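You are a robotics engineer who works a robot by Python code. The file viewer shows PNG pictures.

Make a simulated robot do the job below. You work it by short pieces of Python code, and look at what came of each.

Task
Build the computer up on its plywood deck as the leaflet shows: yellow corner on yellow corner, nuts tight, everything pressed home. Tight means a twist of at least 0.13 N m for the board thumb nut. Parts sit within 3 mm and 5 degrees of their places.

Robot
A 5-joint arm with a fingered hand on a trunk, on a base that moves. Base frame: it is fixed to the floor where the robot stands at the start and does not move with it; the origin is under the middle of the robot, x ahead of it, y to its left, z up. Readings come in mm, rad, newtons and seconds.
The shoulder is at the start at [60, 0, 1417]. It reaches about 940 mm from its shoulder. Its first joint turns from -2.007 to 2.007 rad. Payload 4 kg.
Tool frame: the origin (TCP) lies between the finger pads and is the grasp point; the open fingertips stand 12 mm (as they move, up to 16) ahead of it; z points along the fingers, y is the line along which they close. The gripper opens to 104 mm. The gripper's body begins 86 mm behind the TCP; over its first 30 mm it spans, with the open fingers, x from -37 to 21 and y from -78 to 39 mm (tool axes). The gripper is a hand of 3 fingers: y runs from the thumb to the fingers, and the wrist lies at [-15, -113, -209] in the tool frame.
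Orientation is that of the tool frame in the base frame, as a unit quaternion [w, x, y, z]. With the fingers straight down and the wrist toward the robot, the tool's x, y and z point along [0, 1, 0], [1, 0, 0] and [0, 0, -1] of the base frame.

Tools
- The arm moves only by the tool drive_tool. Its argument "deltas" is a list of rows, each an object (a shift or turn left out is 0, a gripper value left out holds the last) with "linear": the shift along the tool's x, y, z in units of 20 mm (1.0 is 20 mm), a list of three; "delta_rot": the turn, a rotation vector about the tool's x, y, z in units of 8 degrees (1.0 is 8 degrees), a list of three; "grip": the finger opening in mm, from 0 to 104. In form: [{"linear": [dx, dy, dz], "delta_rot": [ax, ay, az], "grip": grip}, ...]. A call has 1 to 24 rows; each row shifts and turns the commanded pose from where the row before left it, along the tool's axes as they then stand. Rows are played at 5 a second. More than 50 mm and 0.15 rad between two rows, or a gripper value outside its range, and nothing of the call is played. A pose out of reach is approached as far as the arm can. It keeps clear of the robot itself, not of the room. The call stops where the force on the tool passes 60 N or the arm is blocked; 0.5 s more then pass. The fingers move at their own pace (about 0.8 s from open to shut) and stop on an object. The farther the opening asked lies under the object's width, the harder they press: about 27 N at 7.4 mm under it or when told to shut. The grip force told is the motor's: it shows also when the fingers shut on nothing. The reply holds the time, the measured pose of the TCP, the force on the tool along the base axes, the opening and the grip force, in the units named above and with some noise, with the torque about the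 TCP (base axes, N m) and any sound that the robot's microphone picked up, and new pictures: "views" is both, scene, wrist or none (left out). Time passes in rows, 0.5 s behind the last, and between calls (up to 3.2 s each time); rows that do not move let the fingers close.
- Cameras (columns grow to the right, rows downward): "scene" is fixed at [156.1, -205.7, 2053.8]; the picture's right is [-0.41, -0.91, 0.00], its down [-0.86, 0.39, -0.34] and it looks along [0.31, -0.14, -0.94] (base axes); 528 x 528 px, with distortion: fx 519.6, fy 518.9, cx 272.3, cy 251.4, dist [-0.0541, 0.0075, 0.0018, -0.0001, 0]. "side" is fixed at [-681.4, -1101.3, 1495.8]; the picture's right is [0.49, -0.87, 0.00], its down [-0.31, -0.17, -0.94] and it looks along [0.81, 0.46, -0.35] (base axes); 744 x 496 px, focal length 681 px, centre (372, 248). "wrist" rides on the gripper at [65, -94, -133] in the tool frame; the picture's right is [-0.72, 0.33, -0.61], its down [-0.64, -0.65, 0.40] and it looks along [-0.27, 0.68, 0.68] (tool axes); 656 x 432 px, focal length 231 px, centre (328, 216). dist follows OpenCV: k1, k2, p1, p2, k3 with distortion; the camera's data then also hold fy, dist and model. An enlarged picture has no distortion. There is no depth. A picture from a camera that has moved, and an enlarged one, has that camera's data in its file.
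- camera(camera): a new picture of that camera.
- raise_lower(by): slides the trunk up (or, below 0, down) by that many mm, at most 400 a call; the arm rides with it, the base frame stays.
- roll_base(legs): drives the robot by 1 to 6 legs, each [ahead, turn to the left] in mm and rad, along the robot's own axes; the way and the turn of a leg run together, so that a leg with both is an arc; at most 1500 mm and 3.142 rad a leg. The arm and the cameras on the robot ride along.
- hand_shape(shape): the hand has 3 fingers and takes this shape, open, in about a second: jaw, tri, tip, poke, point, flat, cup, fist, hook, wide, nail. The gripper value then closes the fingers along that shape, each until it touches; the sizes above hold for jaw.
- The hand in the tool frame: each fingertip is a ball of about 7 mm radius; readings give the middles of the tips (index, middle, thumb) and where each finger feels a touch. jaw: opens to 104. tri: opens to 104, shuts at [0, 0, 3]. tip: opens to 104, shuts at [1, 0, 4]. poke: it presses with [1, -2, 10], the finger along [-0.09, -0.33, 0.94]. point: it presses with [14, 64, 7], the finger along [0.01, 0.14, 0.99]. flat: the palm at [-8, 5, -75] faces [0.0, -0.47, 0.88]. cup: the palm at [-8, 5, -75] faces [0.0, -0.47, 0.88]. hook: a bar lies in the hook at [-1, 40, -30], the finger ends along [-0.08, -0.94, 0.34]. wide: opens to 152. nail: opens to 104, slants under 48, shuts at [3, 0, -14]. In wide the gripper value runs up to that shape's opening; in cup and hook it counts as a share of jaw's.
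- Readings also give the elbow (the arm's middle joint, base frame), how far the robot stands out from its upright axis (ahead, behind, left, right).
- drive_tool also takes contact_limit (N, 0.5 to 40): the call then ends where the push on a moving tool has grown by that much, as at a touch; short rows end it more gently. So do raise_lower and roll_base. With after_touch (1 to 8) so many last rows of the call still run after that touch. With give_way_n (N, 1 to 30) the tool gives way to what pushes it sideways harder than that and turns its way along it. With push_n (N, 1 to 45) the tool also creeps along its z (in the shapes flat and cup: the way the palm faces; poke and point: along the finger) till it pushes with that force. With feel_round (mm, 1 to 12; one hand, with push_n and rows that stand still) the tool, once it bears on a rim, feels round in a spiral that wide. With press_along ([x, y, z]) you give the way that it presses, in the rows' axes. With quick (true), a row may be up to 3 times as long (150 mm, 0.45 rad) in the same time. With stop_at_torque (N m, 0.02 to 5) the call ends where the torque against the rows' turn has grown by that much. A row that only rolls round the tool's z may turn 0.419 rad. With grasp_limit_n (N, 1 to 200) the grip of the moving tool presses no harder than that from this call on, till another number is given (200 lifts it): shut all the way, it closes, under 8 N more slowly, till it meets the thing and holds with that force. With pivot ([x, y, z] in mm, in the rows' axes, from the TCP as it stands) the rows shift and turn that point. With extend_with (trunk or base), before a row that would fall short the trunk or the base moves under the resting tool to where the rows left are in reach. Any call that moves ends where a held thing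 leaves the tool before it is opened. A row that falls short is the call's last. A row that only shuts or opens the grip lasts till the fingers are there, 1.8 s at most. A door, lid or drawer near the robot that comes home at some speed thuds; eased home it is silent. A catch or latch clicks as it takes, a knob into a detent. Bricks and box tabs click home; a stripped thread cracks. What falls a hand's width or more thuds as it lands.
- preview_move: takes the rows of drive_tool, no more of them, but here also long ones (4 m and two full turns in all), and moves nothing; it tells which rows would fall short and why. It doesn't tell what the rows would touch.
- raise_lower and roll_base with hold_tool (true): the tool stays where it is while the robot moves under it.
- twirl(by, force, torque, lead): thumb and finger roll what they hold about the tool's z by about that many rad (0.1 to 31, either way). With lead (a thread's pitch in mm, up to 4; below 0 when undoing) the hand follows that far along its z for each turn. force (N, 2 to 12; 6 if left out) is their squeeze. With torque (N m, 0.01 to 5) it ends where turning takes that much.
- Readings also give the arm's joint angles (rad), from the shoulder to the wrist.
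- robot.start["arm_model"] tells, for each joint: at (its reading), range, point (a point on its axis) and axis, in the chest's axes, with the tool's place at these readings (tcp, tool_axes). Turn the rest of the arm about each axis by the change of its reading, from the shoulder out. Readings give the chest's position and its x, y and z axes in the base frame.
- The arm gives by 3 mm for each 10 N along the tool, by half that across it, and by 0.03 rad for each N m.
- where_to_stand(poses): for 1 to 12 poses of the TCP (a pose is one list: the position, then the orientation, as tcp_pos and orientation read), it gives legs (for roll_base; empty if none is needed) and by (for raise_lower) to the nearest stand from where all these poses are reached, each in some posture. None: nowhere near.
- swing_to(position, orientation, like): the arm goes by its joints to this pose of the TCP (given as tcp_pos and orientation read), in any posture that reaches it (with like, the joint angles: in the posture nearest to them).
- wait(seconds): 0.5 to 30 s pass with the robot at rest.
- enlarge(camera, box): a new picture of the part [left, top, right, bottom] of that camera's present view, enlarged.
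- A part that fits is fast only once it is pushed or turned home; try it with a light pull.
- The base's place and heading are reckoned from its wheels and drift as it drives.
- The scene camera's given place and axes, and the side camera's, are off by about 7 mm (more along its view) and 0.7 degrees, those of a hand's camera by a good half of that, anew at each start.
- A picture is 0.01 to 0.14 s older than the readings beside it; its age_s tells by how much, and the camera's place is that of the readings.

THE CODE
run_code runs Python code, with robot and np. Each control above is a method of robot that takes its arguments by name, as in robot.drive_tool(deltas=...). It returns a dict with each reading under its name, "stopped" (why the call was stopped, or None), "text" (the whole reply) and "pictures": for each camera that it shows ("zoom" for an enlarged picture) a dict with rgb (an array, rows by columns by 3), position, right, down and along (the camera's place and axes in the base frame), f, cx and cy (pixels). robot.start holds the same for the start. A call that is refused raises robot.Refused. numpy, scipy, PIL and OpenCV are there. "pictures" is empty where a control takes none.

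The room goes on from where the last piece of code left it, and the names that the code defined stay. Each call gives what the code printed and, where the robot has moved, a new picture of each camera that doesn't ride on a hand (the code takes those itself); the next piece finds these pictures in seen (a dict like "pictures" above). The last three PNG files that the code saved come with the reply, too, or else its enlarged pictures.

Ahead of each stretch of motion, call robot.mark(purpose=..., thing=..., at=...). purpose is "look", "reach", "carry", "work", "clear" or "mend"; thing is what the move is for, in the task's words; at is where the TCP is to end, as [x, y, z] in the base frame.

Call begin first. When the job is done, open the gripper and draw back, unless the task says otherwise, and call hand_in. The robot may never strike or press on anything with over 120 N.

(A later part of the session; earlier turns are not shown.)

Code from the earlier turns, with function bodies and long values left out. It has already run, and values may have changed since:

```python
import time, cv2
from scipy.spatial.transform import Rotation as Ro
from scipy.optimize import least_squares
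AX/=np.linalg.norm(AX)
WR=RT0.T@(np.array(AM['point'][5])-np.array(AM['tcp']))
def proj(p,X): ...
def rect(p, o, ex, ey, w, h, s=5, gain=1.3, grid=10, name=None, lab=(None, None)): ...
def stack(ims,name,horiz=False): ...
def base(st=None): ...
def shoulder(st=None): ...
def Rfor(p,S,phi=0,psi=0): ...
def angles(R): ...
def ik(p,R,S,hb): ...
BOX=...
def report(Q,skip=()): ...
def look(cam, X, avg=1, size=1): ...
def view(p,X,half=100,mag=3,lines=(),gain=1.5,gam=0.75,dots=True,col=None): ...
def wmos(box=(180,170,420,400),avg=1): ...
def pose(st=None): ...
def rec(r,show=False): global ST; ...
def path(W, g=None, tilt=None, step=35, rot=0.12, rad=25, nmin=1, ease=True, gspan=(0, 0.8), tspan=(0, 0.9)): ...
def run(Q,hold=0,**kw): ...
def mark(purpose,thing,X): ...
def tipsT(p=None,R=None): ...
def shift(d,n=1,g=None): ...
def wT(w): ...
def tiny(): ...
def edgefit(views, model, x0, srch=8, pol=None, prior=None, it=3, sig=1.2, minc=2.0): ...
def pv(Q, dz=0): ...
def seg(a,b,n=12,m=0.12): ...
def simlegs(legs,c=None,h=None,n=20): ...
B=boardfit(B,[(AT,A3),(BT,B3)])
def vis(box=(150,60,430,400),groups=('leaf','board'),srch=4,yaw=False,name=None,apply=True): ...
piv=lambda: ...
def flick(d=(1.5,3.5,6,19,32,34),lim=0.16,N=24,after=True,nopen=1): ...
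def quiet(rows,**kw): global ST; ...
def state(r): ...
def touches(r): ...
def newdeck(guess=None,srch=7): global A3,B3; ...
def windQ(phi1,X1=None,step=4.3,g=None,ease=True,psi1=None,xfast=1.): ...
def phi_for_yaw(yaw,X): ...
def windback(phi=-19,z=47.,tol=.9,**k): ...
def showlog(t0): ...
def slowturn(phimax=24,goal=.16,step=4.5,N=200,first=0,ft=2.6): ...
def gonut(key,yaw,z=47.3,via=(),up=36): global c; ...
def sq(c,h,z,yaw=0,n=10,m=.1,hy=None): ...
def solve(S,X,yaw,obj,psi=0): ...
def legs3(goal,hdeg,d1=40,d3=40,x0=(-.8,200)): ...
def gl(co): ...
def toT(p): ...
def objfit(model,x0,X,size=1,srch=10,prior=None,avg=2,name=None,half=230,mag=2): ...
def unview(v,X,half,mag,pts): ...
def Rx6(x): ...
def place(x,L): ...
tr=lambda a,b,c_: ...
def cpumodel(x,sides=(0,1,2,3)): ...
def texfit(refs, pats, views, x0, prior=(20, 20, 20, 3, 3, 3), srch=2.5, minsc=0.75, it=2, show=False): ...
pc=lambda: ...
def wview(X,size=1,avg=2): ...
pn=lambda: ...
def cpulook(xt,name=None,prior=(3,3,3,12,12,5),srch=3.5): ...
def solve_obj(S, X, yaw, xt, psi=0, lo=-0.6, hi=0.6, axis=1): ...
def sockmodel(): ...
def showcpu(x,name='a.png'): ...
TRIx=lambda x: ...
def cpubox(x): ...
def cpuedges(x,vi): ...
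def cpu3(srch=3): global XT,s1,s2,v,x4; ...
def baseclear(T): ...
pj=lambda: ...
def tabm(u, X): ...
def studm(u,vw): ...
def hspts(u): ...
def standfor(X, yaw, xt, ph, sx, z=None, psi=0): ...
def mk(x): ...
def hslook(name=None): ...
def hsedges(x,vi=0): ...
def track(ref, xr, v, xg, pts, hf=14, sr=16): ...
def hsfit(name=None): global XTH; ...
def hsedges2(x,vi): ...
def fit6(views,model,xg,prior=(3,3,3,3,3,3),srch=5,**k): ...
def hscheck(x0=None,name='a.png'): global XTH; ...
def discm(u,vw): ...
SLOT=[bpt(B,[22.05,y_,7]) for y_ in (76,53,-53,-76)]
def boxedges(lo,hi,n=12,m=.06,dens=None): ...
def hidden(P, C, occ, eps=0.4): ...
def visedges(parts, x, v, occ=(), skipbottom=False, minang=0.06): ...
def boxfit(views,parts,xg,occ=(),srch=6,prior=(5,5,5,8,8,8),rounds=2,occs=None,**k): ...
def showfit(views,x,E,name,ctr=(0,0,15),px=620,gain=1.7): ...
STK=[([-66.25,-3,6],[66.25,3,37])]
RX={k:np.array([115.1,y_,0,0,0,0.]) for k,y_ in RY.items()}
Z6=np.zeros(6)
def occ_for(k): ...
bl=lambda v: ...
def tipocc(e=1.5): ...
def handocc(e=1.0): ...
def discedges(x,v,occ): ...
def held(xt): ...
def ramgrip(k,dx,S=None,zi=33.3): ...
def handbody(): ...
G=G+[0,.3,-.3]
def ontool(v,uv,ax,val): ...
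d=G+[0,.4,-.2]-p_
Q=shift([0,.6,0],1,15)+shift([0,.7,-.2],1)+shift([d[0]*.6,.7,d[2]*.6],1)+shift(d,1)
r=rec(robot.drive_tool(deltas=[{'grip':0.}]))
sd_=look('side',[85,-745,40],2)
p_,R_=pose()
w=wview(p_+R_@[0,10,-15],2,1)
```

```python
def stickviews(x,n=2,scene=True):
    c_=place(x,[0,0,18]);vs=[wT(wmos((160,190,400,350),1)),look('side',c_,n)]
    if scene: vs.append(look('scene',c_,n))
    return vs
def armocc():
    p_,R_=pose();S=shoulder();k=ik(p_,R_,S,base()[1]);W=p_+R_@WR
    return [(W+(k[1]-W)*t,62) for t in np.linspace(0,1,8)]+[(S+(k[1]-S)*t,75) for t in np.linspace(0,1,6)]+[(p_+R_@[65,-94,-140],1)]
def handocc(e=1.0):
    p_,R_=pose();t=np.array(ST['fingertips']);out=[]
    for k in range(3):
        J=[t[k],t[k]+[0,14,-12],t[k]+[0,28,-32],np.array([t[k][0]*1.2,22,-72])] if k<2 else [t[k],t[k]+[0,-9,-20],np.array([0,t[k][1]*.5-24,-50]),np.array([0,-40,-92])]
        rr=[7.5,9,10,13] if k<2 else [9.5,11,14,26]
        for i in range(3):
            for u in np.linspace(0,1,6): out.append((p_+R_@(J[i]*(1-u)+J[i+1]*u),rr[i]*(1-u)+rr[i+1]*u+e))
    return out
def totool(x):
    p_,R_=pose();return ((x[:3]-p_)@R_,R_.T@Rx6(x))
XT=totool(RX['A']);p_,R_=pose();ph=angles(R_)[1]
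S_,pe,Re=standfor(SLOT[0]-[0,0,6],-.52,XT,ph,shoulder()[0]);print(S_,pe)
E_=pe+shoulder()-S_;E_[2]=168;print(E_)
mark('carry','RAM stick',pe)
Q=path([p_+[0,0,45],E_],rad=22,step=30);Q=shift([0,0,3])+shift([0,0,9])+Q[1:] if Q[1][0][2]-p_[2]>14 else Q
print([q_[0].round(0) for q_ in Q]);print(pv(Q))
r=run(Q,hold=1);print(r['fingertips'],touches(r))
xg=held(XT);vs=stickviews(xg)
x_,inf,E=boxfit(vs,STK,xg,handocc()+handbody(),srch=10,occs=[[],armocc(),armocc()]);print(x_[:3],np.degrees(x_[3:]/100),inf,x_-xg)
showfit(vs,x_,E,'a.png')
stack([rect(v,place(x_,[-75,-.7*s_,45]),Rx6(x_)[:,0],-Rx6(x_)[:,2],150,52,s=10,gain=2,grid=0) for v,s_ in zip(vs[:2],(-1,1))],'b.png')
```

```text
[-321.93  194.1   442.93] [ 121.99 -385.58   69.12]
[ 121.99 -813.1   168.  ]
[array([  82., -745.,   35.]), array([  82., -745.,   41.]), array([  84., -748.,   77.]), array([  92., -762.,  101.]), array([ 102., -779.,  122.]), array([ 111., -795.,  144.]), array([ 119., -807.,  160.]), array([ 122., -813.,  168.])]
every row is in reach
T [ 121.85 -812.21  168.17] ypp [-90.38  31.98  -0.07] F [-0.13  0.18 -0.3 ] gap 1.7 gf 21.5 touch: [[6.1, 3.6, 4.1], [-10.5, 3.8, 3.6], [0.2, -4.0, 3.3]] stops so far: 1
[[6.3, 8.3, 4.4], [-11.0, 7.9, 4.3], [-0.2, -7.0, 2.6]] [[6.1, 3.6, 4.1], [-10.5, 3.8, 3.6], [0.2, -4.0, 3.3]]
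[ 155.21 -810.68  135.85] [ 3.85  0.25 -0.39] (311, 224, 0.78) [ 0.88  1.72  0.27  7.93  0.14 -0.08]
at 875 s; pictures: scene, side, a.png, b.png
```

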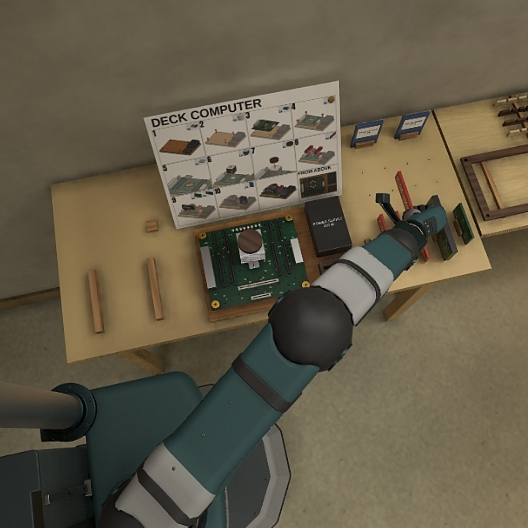

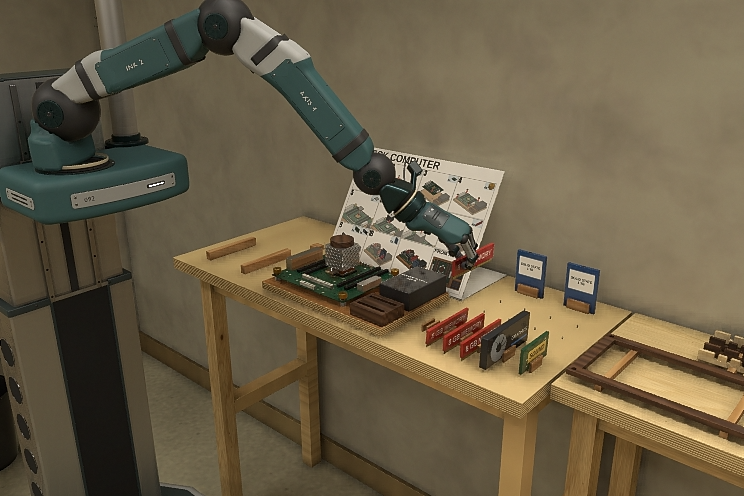

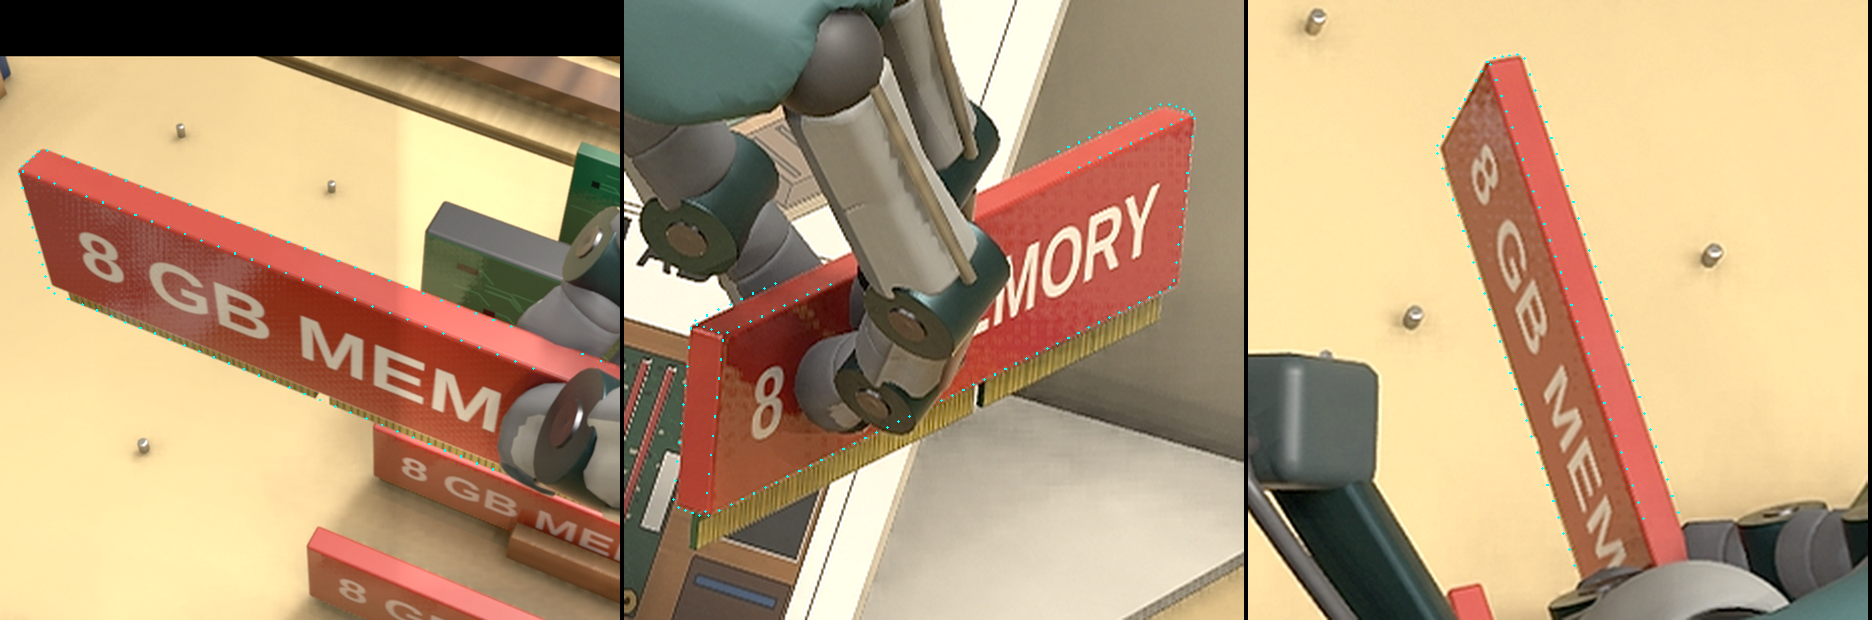

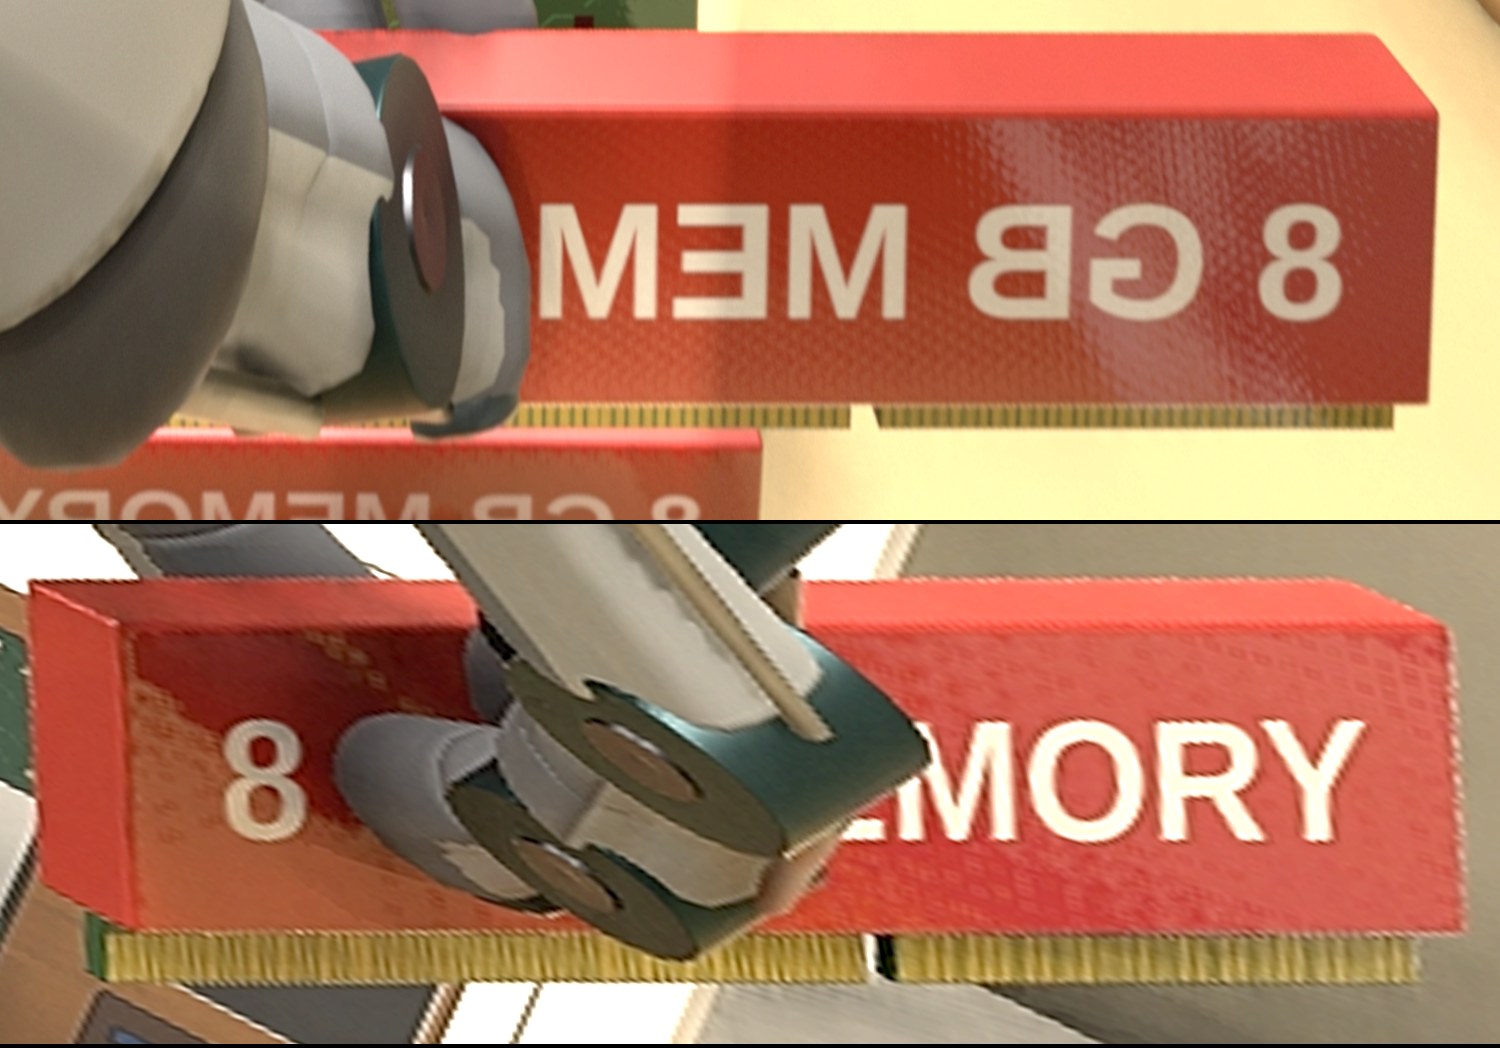

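```python
def stkparts(d): return [([-d[0],-d[1],d[3]],[d[0],d[1],d[2]]),([-d[4],-.7,0],[d[5]-d[6],.7,d[3]]),([d[5]+d[6],-.7,0],[d[4],.7,d[3]])]
def edge_ids(parts,x,v,occ=(),minang=.06):
    C=np.array(v['position']);Rm=Rx6(x);cl=(C-x[:3])@Rm;out=[];H,W=v['rgb'].shape[:2]
    for pi,(lo,hi) in enumerate(parts):
        lo=np.array(lo,float);hi=np.array(hi,float)
        for P,n1,n2 in boxedges(lo,hi,dens=2):
            d=cl-P.mean(0);d/=np.linalg.norm(d)
            if max(d@n1,d@n2)<minang or min(abs(d@n1),abs(d@n2))<minang*.5: continue
            if np.linalg.norm(P[0]-P[-1])<1.5: continue
            Pw=place(x,P);h=hidden(Pw,C,[(x,a,b) for k,(a,b) in enumerate(parts) if k!=pi],eps=.05)|hidden(Pw,C,occ)
            uv=proj(v,Pw);h|=(uv[:,0]<10)|(uv[:,0]>W-10)|(uv[:,1]<10)|(uv[:,1]>H-10)|((Pw-C)@np.array(v['along'])<10)
            if (~h).sum()>=2: out.append((pi,(P[~h]-lo)/(hi-lo)))
    return out
def partfit(views,mkparts,d0,xg,occs,dprior=None,woff=(1.,1.,1.),wrist=(0,),srch=8,prior=(5,5,5,10,10,10),rounds=2):
    # pose shared by the fixed cameras; the wrist views get their own small shift
    x=np.array(xg,float);d=np.array(d0,float);off=np.zeros(3);nd=len(d) if dprior is not None else 0
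    for it in range(rounds):
        xs=lambda x_,o_,vi:x_+np.r_[o_*(vi in wrist),0,0,0]
        ID=[edge_ids(mkparts(d),xs(x,off,vi),v,occs[vi]) for vi,v in enumerate(views)];Rg=Rx6(x)
        def un(y): return np.r_[x[:3]+y[:3],Ro.from_matrix(Ro.from_rotvec(y[3:6]/100).as_matrix()@Rg).as_rotvec()*100],y[6:9],(d+y[9:] if nd else d)
        def model(y,vi):
            x_,o_,d_=un(y);Pp=[(np.array(a,float),np.array(b,float)) for a,b in mkparts(d_)];x_=xs(x_,o_,vi);Rm=Rx6(x_)
            return [x_[:3]+(Pp[pi][0]+U*(Pp[pi][1]-Pp[pi][0]))@Rm.T for pi,U in ID[vi]]
        y0=np.r_[np.zeros(6),off,np.zeros(nd)]
        y,inf=edgefit(views,model,y0,srch=srch if it==0 else 3,prior=np.r_[prior,woff,dprior if nd else []])
        Ew=[model(y,vi) for vi in range(len(views))];x,off,d=un(y)
    return x,off,d,inf,Ew
def showw(views,Ew,name,px=620,gain=1.7): return showfit(views,Z6,Ew,name,px=px,gain=gain)
VS875=vs;HO=handocc()+handbody()
x2,off,d,inf,Ew=partfit(vs,stkparts,[66.25,3,37,6,65,11.5,1.5],x_,[HO,HO+armocc(),HO+armocc()],dprior=[1,.3,1,1,1,1,.5],woff=(2,2,2),rounds=3)
print(x2[:3],np.degrees(x2[3:]/100),off,d,inf);showw(vs,Ew,'a.png',px=660)
```

```text
[ 155.18 -811.31  135.56] [ 2.39  0.32 -0.31] [-7.16  5.53  9.23] [66.47  2.91 36.8   6.61 65.23 11.64  0.02] (579, 545, 0.28)
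at 875 s; pictures: a.png
```

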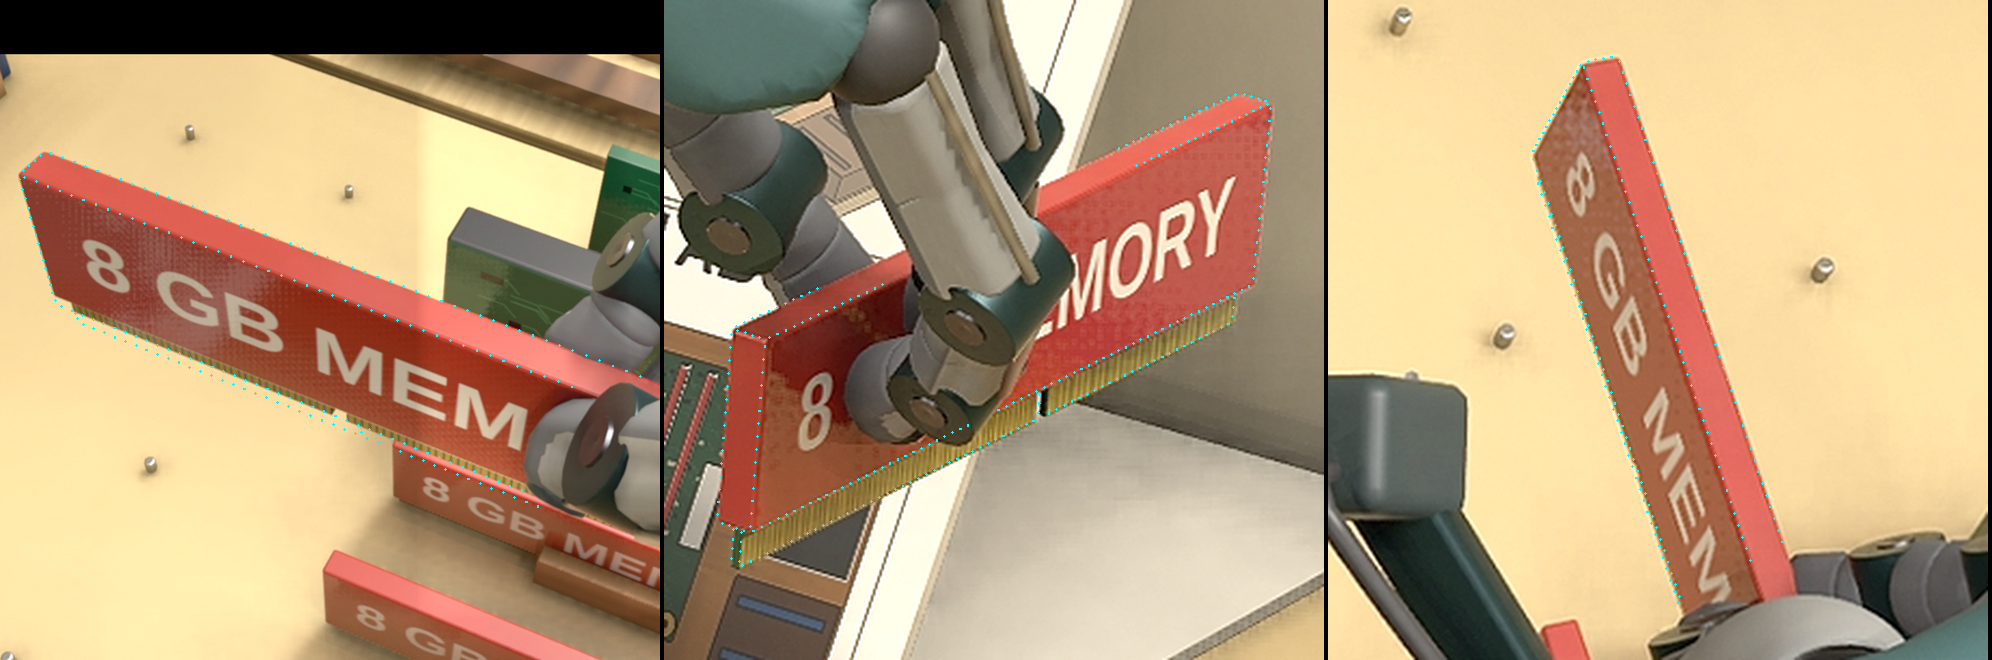

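```python
def edgefit2(views,model,x0,prior,srch=(8,4,2.5),sig=1.2,minc=2.0,xp=None,fs=.6,wts=None):
    x=np.array(x0,float);xp=x.copy() if xp is None else np.array(xp,float);prior=np.array(prior,float)
    Gs=[cv2.GaussianBlur(v['rgb'].astype(np.float32),(0,0),sig) for v in views]
    for sr in srch:
        obs=[]
        for vi,v in enumerate(views):
            Ls=model(x,vi)
            if not Ls: obs.append(None);continue
            uvs=[proj(v,L) for L in Ls];t=np.vstack([np.gradient(u,axis=0) for u in uvs]);uv=np.vstack(uvs);t/=np.linalg.norm(t,axis=1)[:,None]+1e-9;n=np.c_[-t[:,1],t[:,0]]
            ds=np.arange(-sr-1,sr+1.01,.25);Pn=(uv[:,None]+ds[None,:,None]*n[:,None]).astype(np.float32)
            prof=cv2.remap(Gs[vi],Pn[...,0],Pn[...,1],cv2.INTER_CUBIC,borderMode=cv2.BORDER_REPLICATE)
            gr=np.linalg.norm(prof[:,4:]-prof[:,:-4],axis=2);j=gr.argmax(1);ok=(j>1)&(j<gr.shape[1]-2)&(gr.max(1)>minc)
            obs.append((ok,uv+n*ds[j+2][:,None],n))
        def res(x_):
            return [((proj(v,np.vstack(model(x_,vi)))-obs[vi][1])*obs[vi][2]).sum(1)[obs[vi][0]] if obs[vi] is not None else np.zeros(0) for vi,v in enumerate(views)]
        for it in range(8):
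            rr=res(x);r0=np.concatenate(rr);J=np.array([(np.concatenate(res(x+e*1e-3))-r0)/1e-3 for e in np.eye(len(x))]).T
            f_=fs*max(1,sr/4*(.6**it));w_=1/(1+(r0/f_)**2)/(2.0**2)
            if wts is not None: w_=w_*np.concatenate([np.full(len(a),b) for a,b in zip(rr,wts)])
            H_=J.T@(J*w_[:,None])+np.diag(1/prior**2);x=x-np.linalg.solve(H_,J.T@(w_*r0)+(x-xp)/prior**2)
    rr=res(x);return x,[(len(a),int((abs(a)<1.2).sum()),round(float(np.median(abs(a))),2) if len(a) else 0) for a in rr],np.sqrt(np.diag(np.linalg.inv(H_)))
def partfit(views,mkparts,d0,xg,occs,dprior=None,woff=(.7,.7,.7),wrist=(0,),srch=(10,5,3),prior=(3,3,3,6,4,4),rounds=2):
    x=np.array(xg,float);d=np.array(d0,float);nd=len(d) if dprior is not None else 0;Rg=Rx6(x);y=np.zeros(9+nd)
    xs=lambda x_,o_,vi:x_+np.r_[o_*(vi in wrist),0,0,0]
    def un(y): return np.r_[x[:3]+y[:3],Ro.from_matrix(Ro.from_rotvec(y[3:6]/100).as_matrix()@Rg).as_rotvec()*100],y[6:9],(d+y[9:] if nd else d)
    for it in range(rounds):
        x_,o_,d_=un(y);ID=[edge_ids(mkparts(d_),xs(x_,o_,vi),v,occs[vi]) for vi,v in enumerate(views)]
        def model(y,vi):
            x_,o_,d_=un(y);Pp=[(np.array(a,float),np.array(b,float)) for a,b in mkparts(d_)];x_=xs(x_,o_,vi);Rm=Rx6(x_)
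            return [x_[:3]+(Pp[pi][0]+U*(Pp[pi][1]-Pp[pi][0]))@Rm.T for pi,U in ID[vi]]
        y,inf,sdv=edgefit2(views,model,y,np.r_[prior,woff,dprior if nd else []],srch=srch if it==0 else (3,2.5),xp=np.zeros(len(y)))
    x_,o_,d_=un(y);return x_,o_,d_,(inf,sdv[:6].round(2)),[model(y,vi) for vi in range(len(views))]
SD_=[66.45,2.95,36.9,6.6,65.2,11.6,1.5]
x3,off,d,inf,Ew=partfit(vs,stkparts,SD_,x2,[HO,HO+armocc(),HO+armocc()],dprior=[.3,.1,.3,.3,.3,.3,.2],srch=(14,8,4))
print(x3[:3],np.degrees(x3[3:]/100),off,d,inf);showw(vs,Ew,'a.png',px=660)
```

```text
[ 155.14 -811.41  135.58] [ 2.18  0.28 -0.32] [ 0.13 -0.58  0.27] [66.39  3.03 36.75  6.78 65.28 11.61  1.49] ([(196, 182, 0.25), (246, 227, 0.25), (182, 161, 0.24)], array([0.16, 0.07, 0.09, 0.21, 0.11, 0.08]))
at 875 s; pictures: a.png
```

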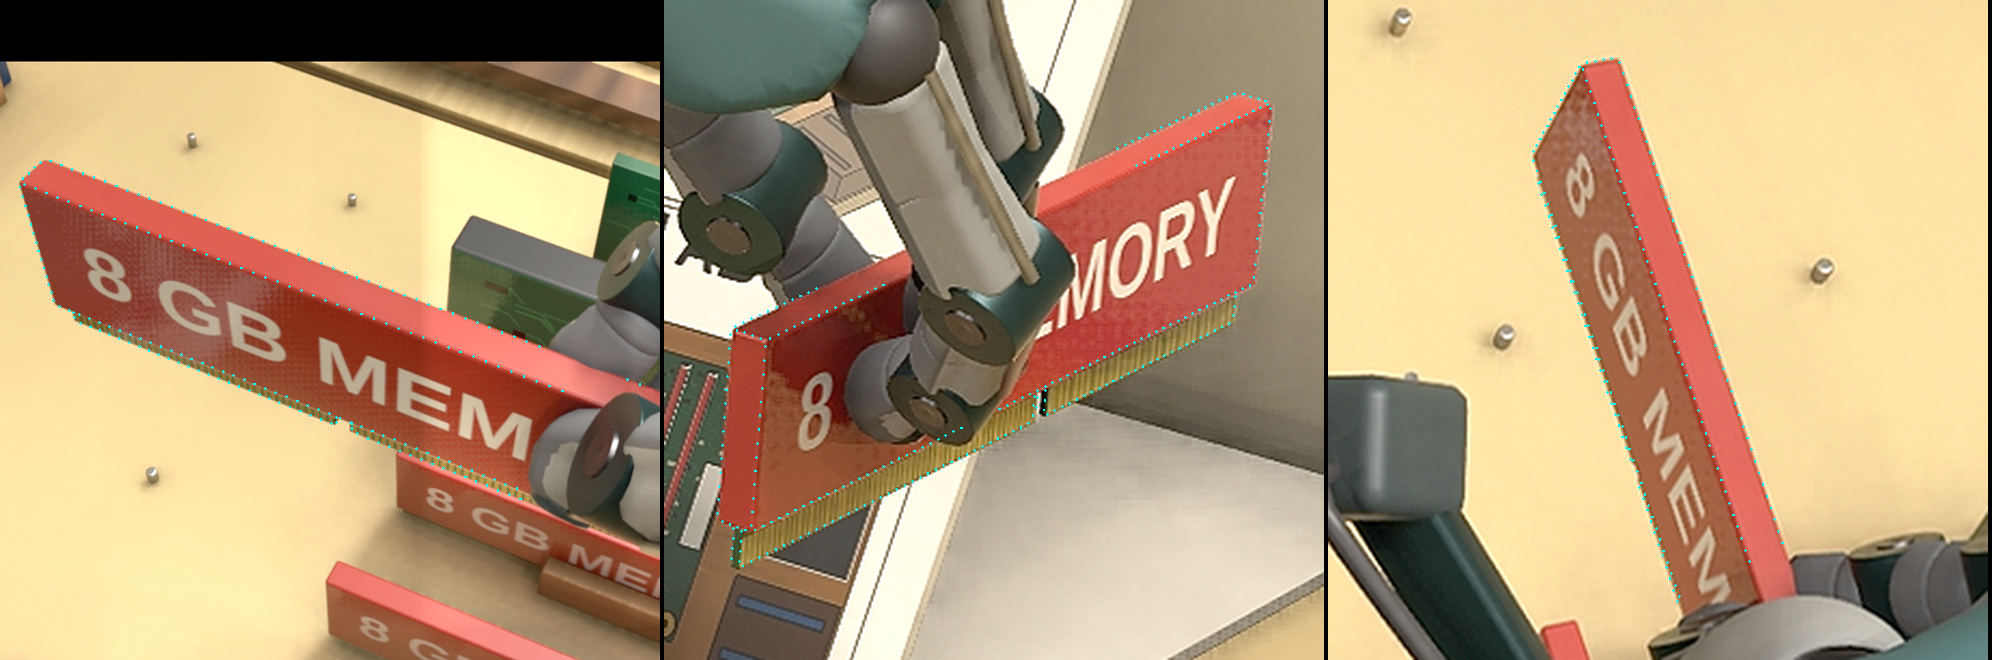

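```python
SD_=list(d);XT=totool(x3+np.r_[off,0,0,0]);print(XT[0])
def toolfor(xw,xt):
    R=Rx6(xw)@xt[1].T;return xw[:3]-R@xt[0],R
def drivefor(xw,xt):
    # straight drive after which the arm's plane holds the wanted tool pose
    p_,R_=toolfor(xw,xt);W=p_+R_@WR;a=R_@AX;n=np.array([-a[1],a[0]]);h=base()[1];e=np.array([np.cos(h),np.sin(h)]);S=shoulder()
    t=((W[:2]-S[:2])@n)/(e@n);return t,np.r_[S[:2]+t*e,S[2]]
def bestpose(xw,xt,S=None,wt=(1,.6,5),piv=(0,0,0)):
    # reachable tool pose that brings the held thing's point piv to its place, with the least weighted turn error
    S=shoulder() if S is None else S;Rw=Rx6(xw);X=place(xw,piv);ob=xt[0]+xt[1]@np.array(piv,float);a0=angles(toolfor(xw,xt)[1])[1:]
    def tc(a):
        p_=X.copy()
        for i in range(6): p_=X-Rfor(p_,S,*a)@ob
        return p_,Rfor(p_,S,*a)
    er=lambda a:Ro.from_matrix(Rw.T@tc(a)[1]@xt[1]).as_rotvec()
    a=least_squares(lambda a:er(a)*wt,a0).x;return (*tc(a),a,np.degrees(er(a)))
def slotx(i,dz=0): return np.r_[SLOT[i]+[0,0,dz],0,0,np.radians(B[5])*100]
t,S_=drivefor(slotx(0),XT);print(t,S_,bestpose(slotx(0),XT,S_))
legs=[[round(float(t),1),0]];print(baseclear(simlegs(legs)))
mark('carry','RAM stick',toolfor(slotx(0),XT)[0])
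r=rec(robot.roll_base(legs=legs));print(r['stopped'],r['fingertips'])
q=vis((100,0,560,432),srch=18,yaw=True,name='w.png');print(np.degrees(base()[1]),shoulder(),drivefor(slotx(0),XT),bestpose(slotx(0),XT))
```

```text
[11.23 -0.48 45.11]
-449.9874260993761 [-321.25  216.66  442.93] (array([ 120.96, -384.71,   74.74]), array([[ 0.85, -0.01,  0.53],
       [ 0.01, -1.  , -0.04],
       [ 0.53,  0.04, -0.84]]), array([ 0.56, -0.04]), array([ 0., -0.,  0.]))
{'legL': 53, 'legR': 587, 'bin': 113, 'wall': 441}
T [ 125.7  -355.32  167.69] ypp [-90.15  32.05  -0.16] F [ 0.16  1.03 -0.2 ] gap 1.6 gf 22.3 touch: [[5.9, 3.5, 3.4], [-12.3, 2.5, 3.5], [-0.2, -2.7, 2.9]] stops so far: 1
None [[6.3, 8.3, 4.4], [-11.3, 8.7, 2.5], [0.3, -8.5, 3.0]]
n 225 inl 224 med px 0.42 sd [0.12 0.09 0.15] [0.02 0.02 0.01]
moved [-3.13 -8.14 -0.18] [-0.06 -0.03 -0.26] S [-318.84  211.16  441.94]
-90.11818464574199 [-318.84  211.16  441.94] (np.float64(-1.8702753608688998), array([-318.83,  213.03,  441.94])) (array([ 120.91, -384.72,   74.69]), array([[ 0.84, -0.01,  0.53],
       [ 0.01, -1.  , -0.04],
       [ 0.53,  0.04, -0.84]]), array([ 0.56, -0.04]), array([ 0.02, -0.09,  0.  ]))
at 878 s; pictures: scene, side, w.png
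```

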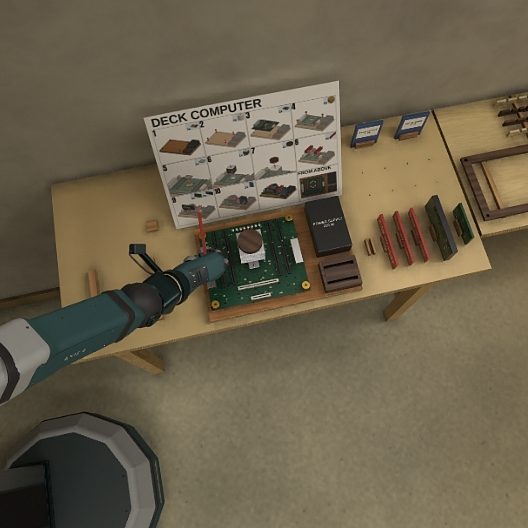

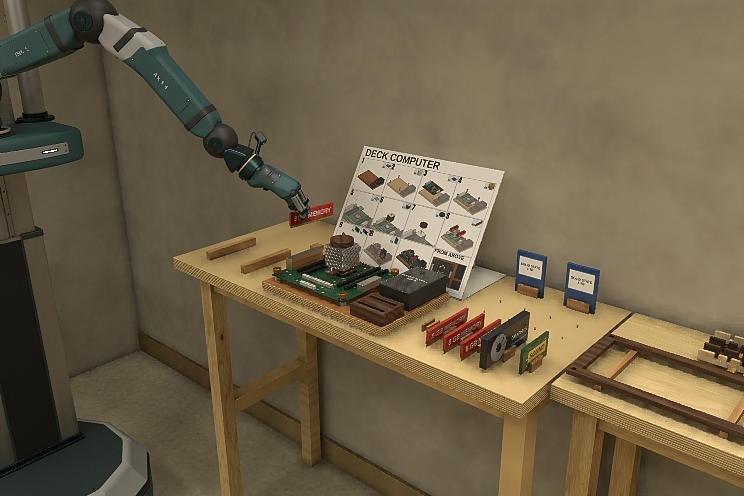

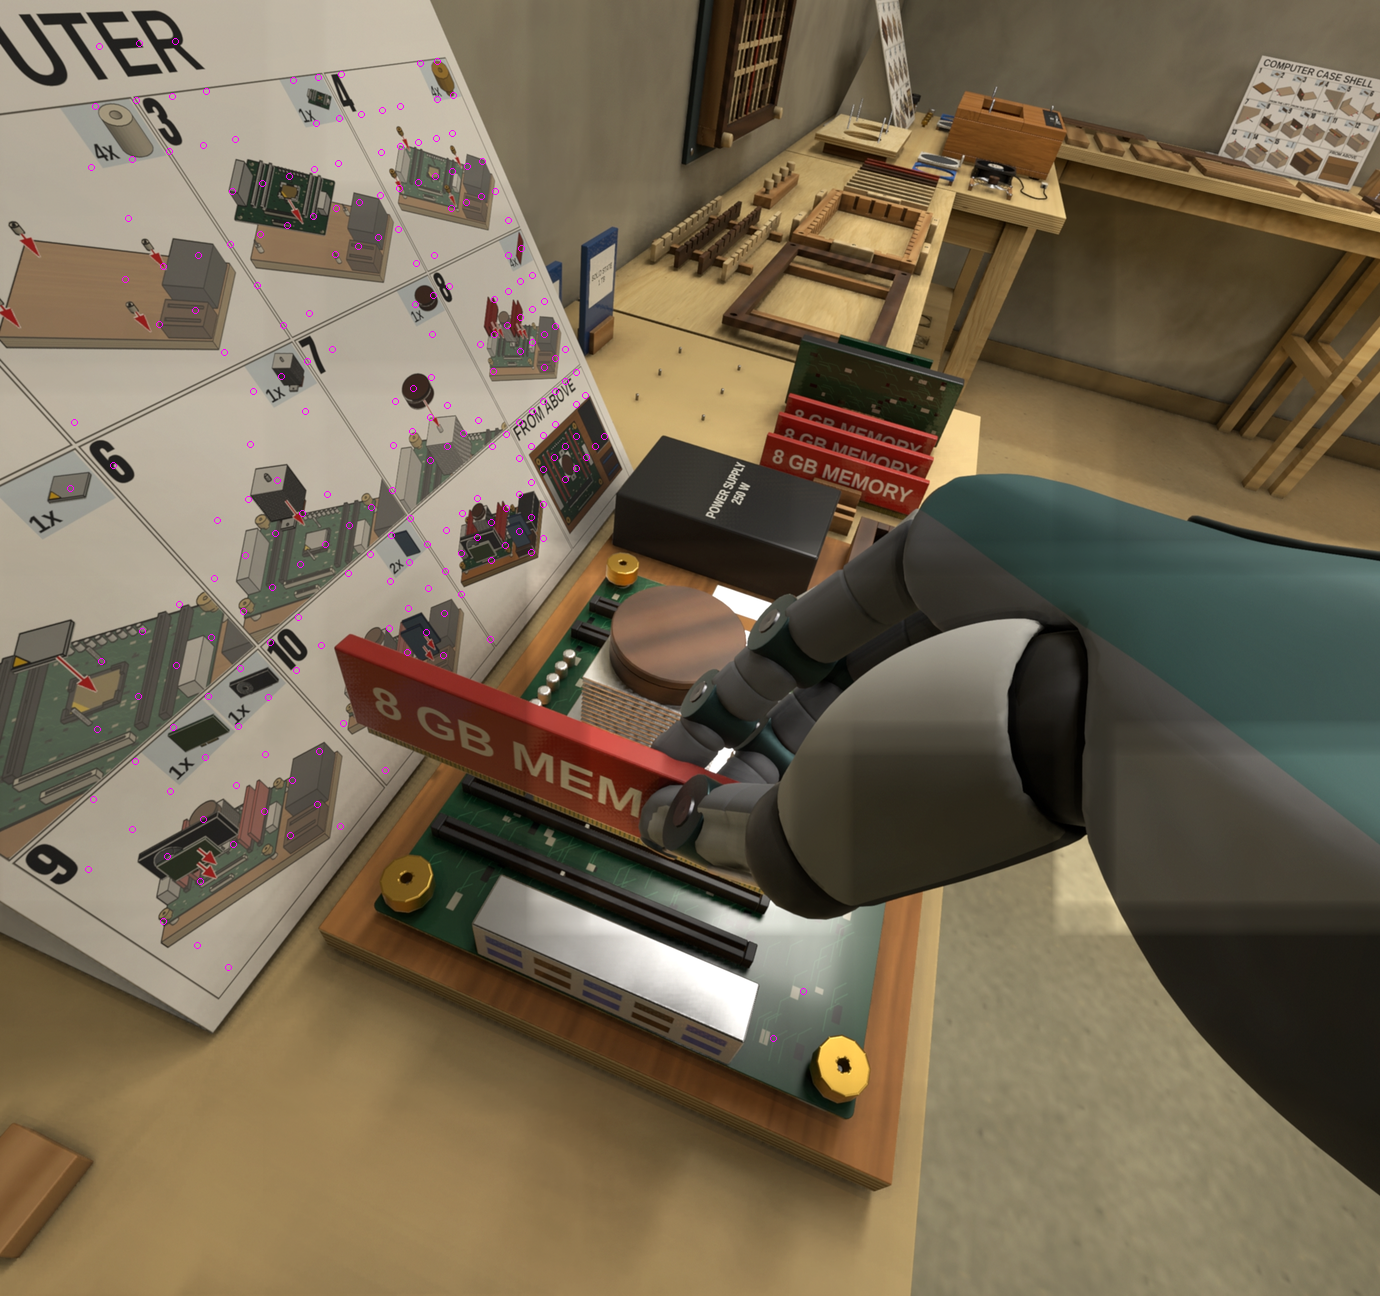

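```python
def handpts(g):
    t=7+g/2;P=[]
    for x0,x1 in ((6.5,8),(-11,-13)):
        J=np.array([[x0,t,4,7.3],[x0,t+14,-8,8.5],[x1,35.5+.4*g,-29,9.5],[x1,42,-68,11]])
        for i in range(3): P+=[J[i]*(1-u)+J[i+1]*u for u in (0,.5)]
        P.append(J[3])
    P+=[[0,-8-g/2,3,8.2],[0,-12-g/2,-7,8.5],[0,-g/2-16.5,-17,9.5],[0,-g/4-28,-35,11],[0,-g/4-35,-52,14],[0,-52,-92,22],[10,12,-88,14],[-20,8,-88,15],[-18,-15,-108,20],[0,-15,-108,20],[-18,-40,-128,22],[0,-45,-128,22],[-15,-71,-153,41],[-15,-113,-209,52],[65,-94,-133,20]]
    return np.array(P,float)
BOX.pop('rA',None)
pe,Re,a,er=bestpose(slotx(0,4.5),XT)
Q=path([pe+[0,-1,45],pe],tilt=a,rad=25,step=26,tspan=(0,.6));report(Q);print(pv(Q))
r=run(Q,hold=2);print(r['fingertips'],touches(r))
q=vis((100,0,560,432),srch=6,name='w.png');print(held(XT)-slotx(0))
```

```text
rows 6 clear (7.9, 'io', 14, 5) | q (array([-0.6 ,  1.04,  1.26, -0.24,  0.78]), array([-0.59,  1.26,  1.42, -0.16,  0.8 ]), 604)
every row is in reach
T [ 121.24 -384.33   78.26] ypp [-90.59  32.32  -2.14] F [0.16 0.32 0.7 ] gap 1.7 gf 21.9 mean force: [-0.36, 0.2, -0.08] touch: [[6.6, 3.4, 2.6], [-11.5, 3.1, 2.9], [-0.2, -3.2, 3.1]] stops so far: 1
[[6.5, 6.9, 3.1], [-11.3, 8.7, 2.5], [-0.7, -8.2, 3.5]] [[6.6, 3.4, 2.6], [-11.5, 3.1, 2.9], [-0.2, -3.2, 3.1]]
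n 142 inl 139 med px 0.52 sd [0.17 0.08 0.18] [0.02 0.04 0.02]
moved [-0.27 -0.48  0.42] [-0.11 -0.11 -0.02] S [-319.05  210.23  442.36]
[ 0.03 -0.04  3.97  0.2  -0.09 -0.01]
at 879 s; pictures: scene, side, w.png
```

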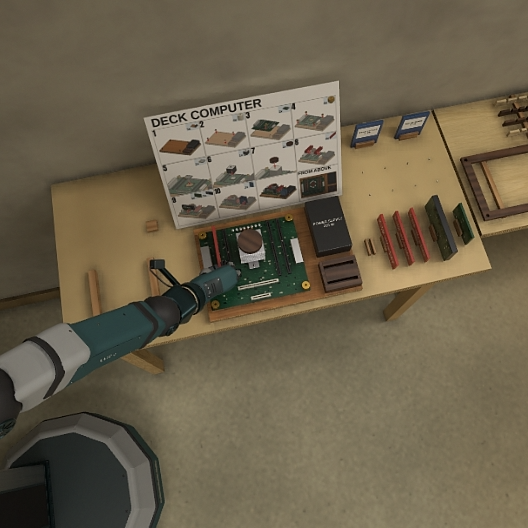

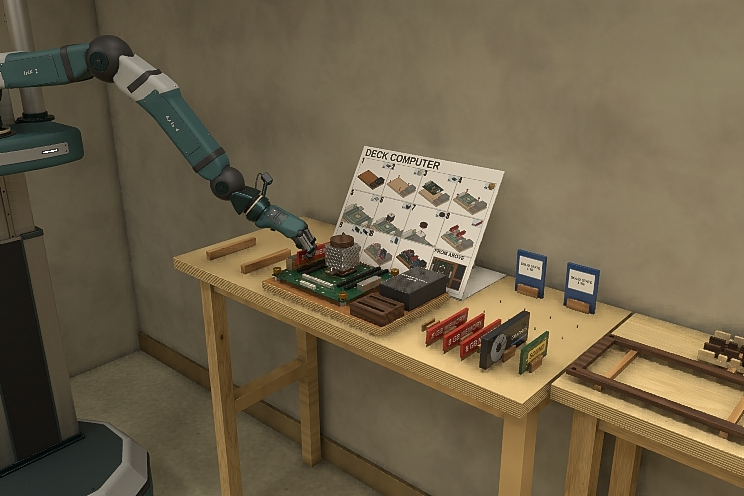

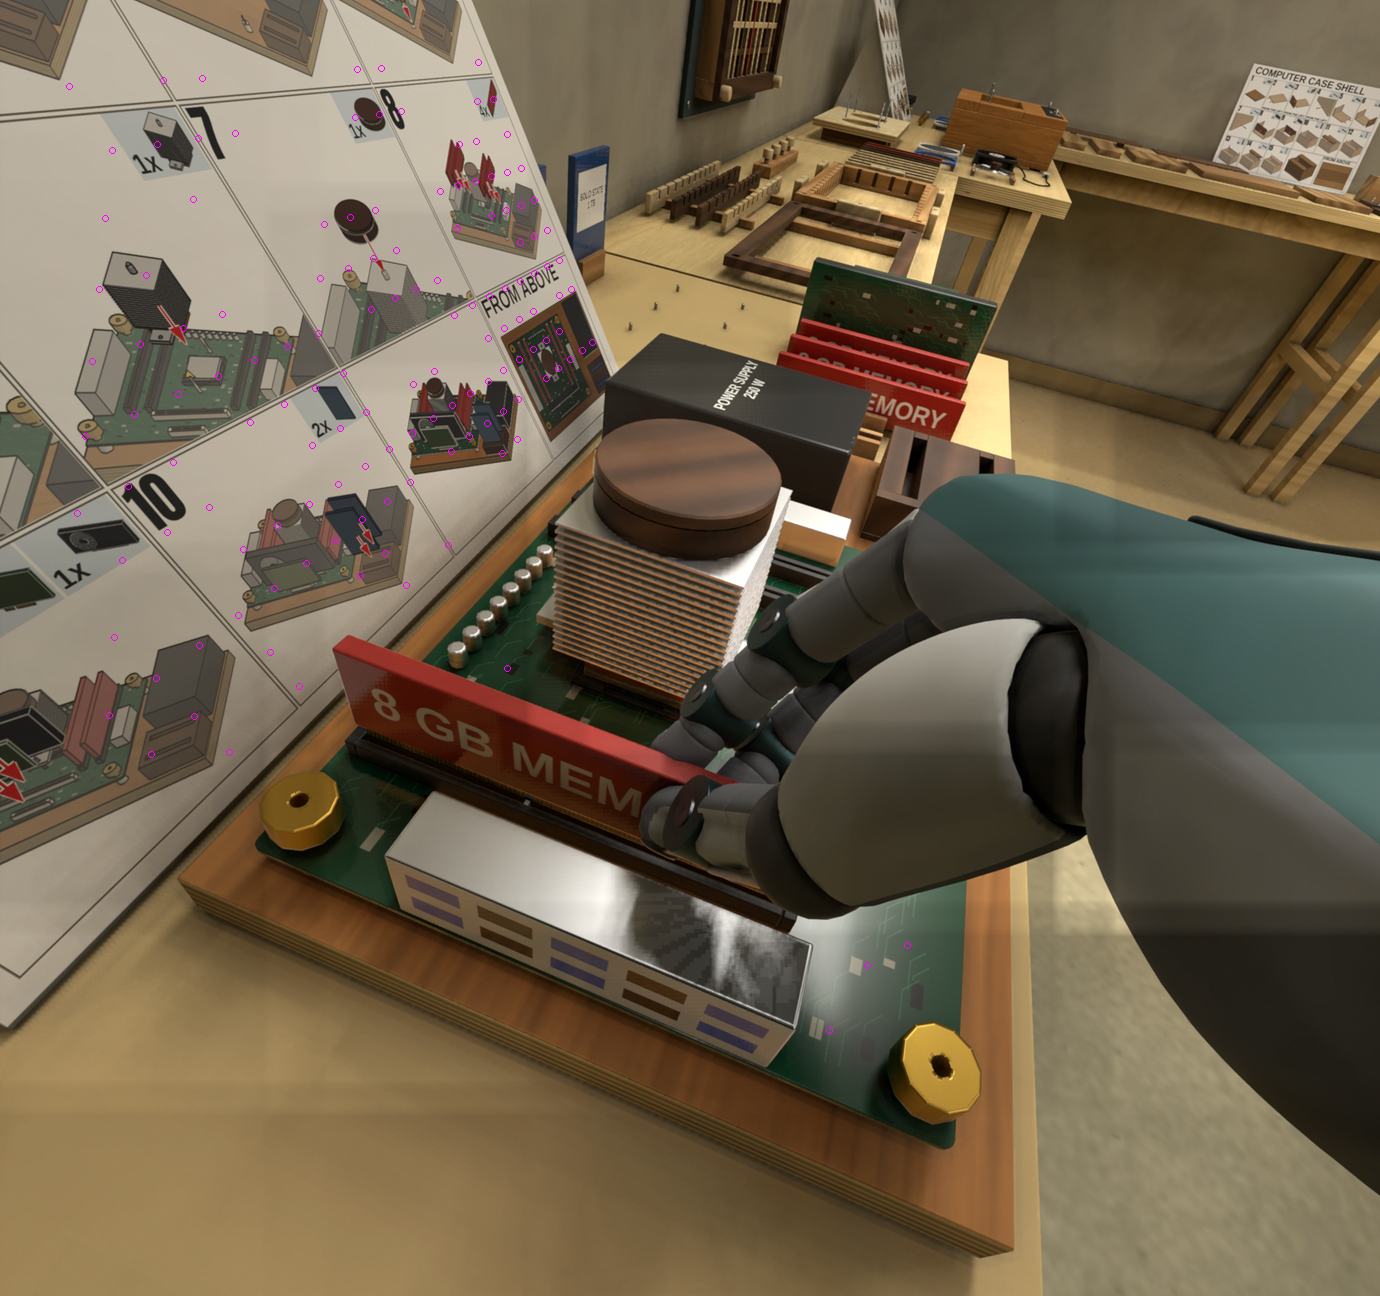

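```python
def sceneocc(skip=()): return [(Z6,np.array(a,float)-.5,np.array(b,float)+.5) for n,(a,b) in BOX.items() if n not in ('table','wall','board','deck')+tuple(skip)]
def slotlines(x,hl=66,hw=.95,ow=3.7):
    return [place(x,seg([-hl,s_,0],[hl,s_,0],60,0)) for s_ in (-hw,hw)]+[place(x,seg([s_,-ow,0],[s_,ow,0],6,0)) for s_ in (-hl,hl)]
def stickcheck(i,name='a.png',n=2,srch=(8,4,3),xg=None,skip=()):
    global vs
    xg=held(XT) if xg is None else xg;vs=stickviews(xg,n);HO=handocc()+handbody()+sceneocc(skip)+[(slotx(i),[-70,-3.8,-7],[70,3.8,0])]
    x,off,d,inf,Ew=partfit(vs,stkparts,SD_,xg,[HO,HO+armocc(),HO+armocc()],srch=srch,woff=(.4,.4,.4))
    sx=slotx(i);loc=lambda P:(place(x,P)-sx[:3])@Rx6(sx)
    print('centre',loc([0,0,0]),'front',loc([-65,0,0]),'rear',loc([65,0,0]),'rot',np.degrees((x-sx)[3:]/100),'woff',off,inf)
    ims=showw(vs,[e+slotlines(sx) for e in Ew],name,px=660,gain=2.2);return x,off
x_,off=stickcheck(0)
```

```text
centre [-0.96  0.67  3.49] front [-65.93   1.9    5.19] rear [64.   -0.55  1.79] rot [ 0.79  1.49 -1.09] woff [-0.33 -0.13 -0.1 ] ([(199, 136, 0.84), (150, 132, 0.26), (51, 48, 0.28)], array([0.19, 0.14, 0.15, 0.22, 0.24, 0.17]))
at 879 s; pictures: a.png
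```

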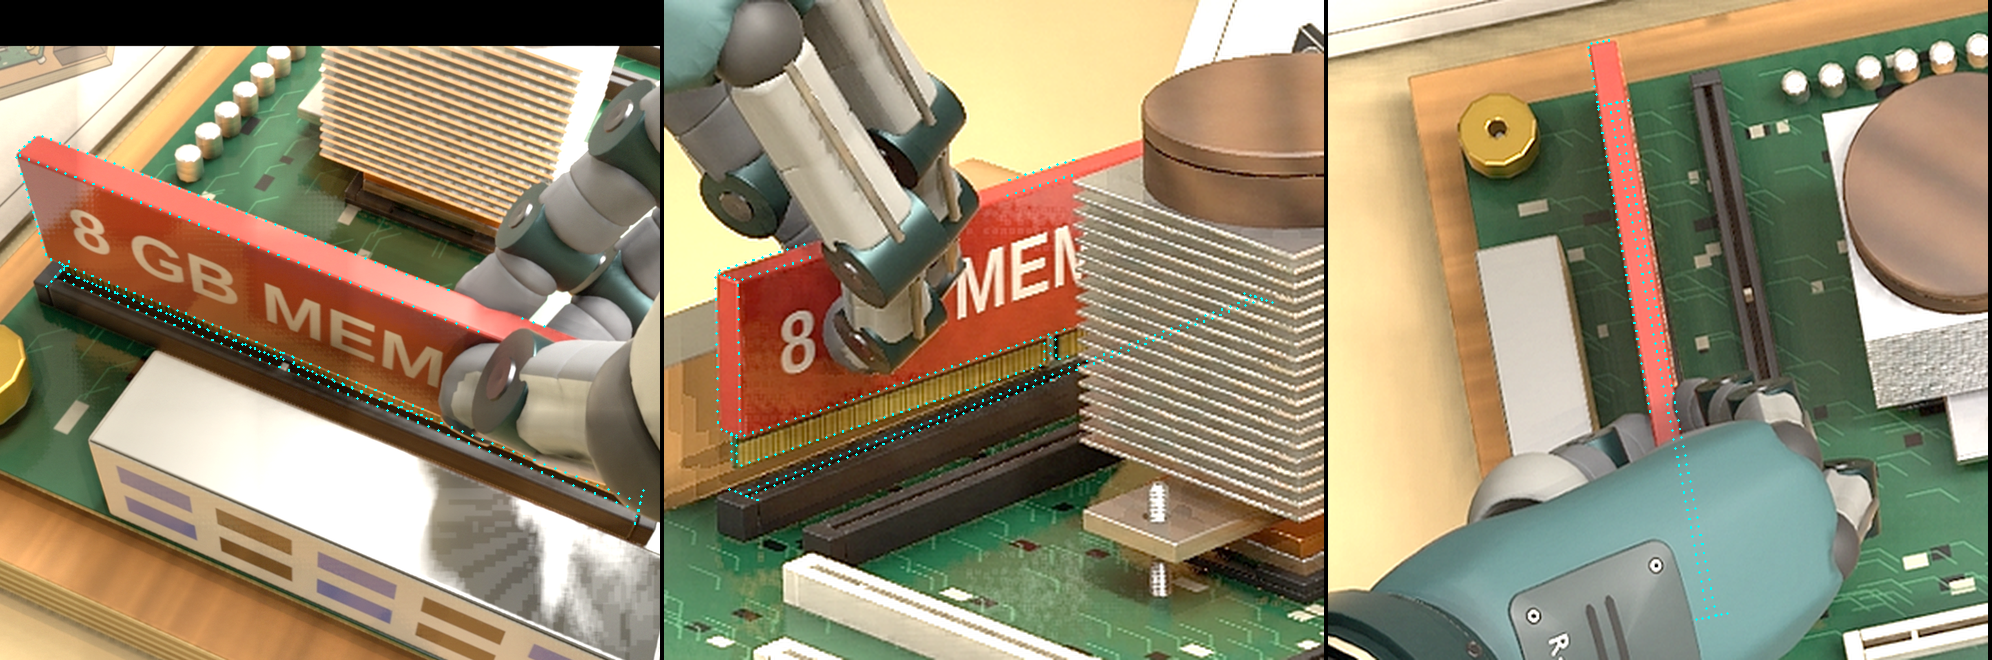

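```python
x_,off=stickcheck(0,xg=x_,srch=(10,6,4,3),name=None)
x_,off=stickcheck(0,xg=x_,srch=(5,3,3),name=None,n=3)
w=vs[0];sx=slotx(0)
Lb=lambda x:[place(x,P) for P in (seg([-65.3,.7,0],[65.3,.7,0],60,0),seg([-66.4,3,6.8],[66.4,3,6.8],60,0),seg([-66.4,3,36.75],[66.4,3,36.75],60,0),seg([66.4,3,6.8],[66.4,3,36.75],14,0))]
xw=x_+np.r_[off,0,0,0]
stack([view(w,place(sx,[x0,0,8]),130,3.6,Lb(xw)+slotlines(sx),gain=4,gam=.6,col=1) for x0 in (55,8)],'a.png',True)
stack([view(w,place(sx,[-58,0,3]),130,3.6,Lb(xw)+slotlines(sx),gain=4,gam=.6,col=1),view(vs[1],place(sx,[-52,0,8]),78,6,[],gain=2.5,gam=.6)],'b.png',True)
```

```text
centre [-0.89  0.72  3.44] front [-65.85   2.01   5.19] rear [64.07 -0.57  1.68] rot [ 0.76  1.54 -1.15] woff [-0.42 -0.18 -0.06] ([(200, 138, 0.77), (151, 132, 0.26), (51, 48, 0.26)], array([0.19, 0.14, 0.15, 0.22, 0.23, 0.17]))
centre [-0.9   0.71  3.53] front [-65.87   1.95   5.21] rear [64.06 -0.53  1.84] rot [ 0.73  1.48 -1.1 ] woff [-0.39 -0.14 -0.1 ] ([(199, 129, 0.84), (148, 131, 0.3), (51, 48, 0.24)], array([0.19, 0.14, 0.15, 0.22, 0.23, 0.16]))
at 879 s; pictures: a.png, b.png
```

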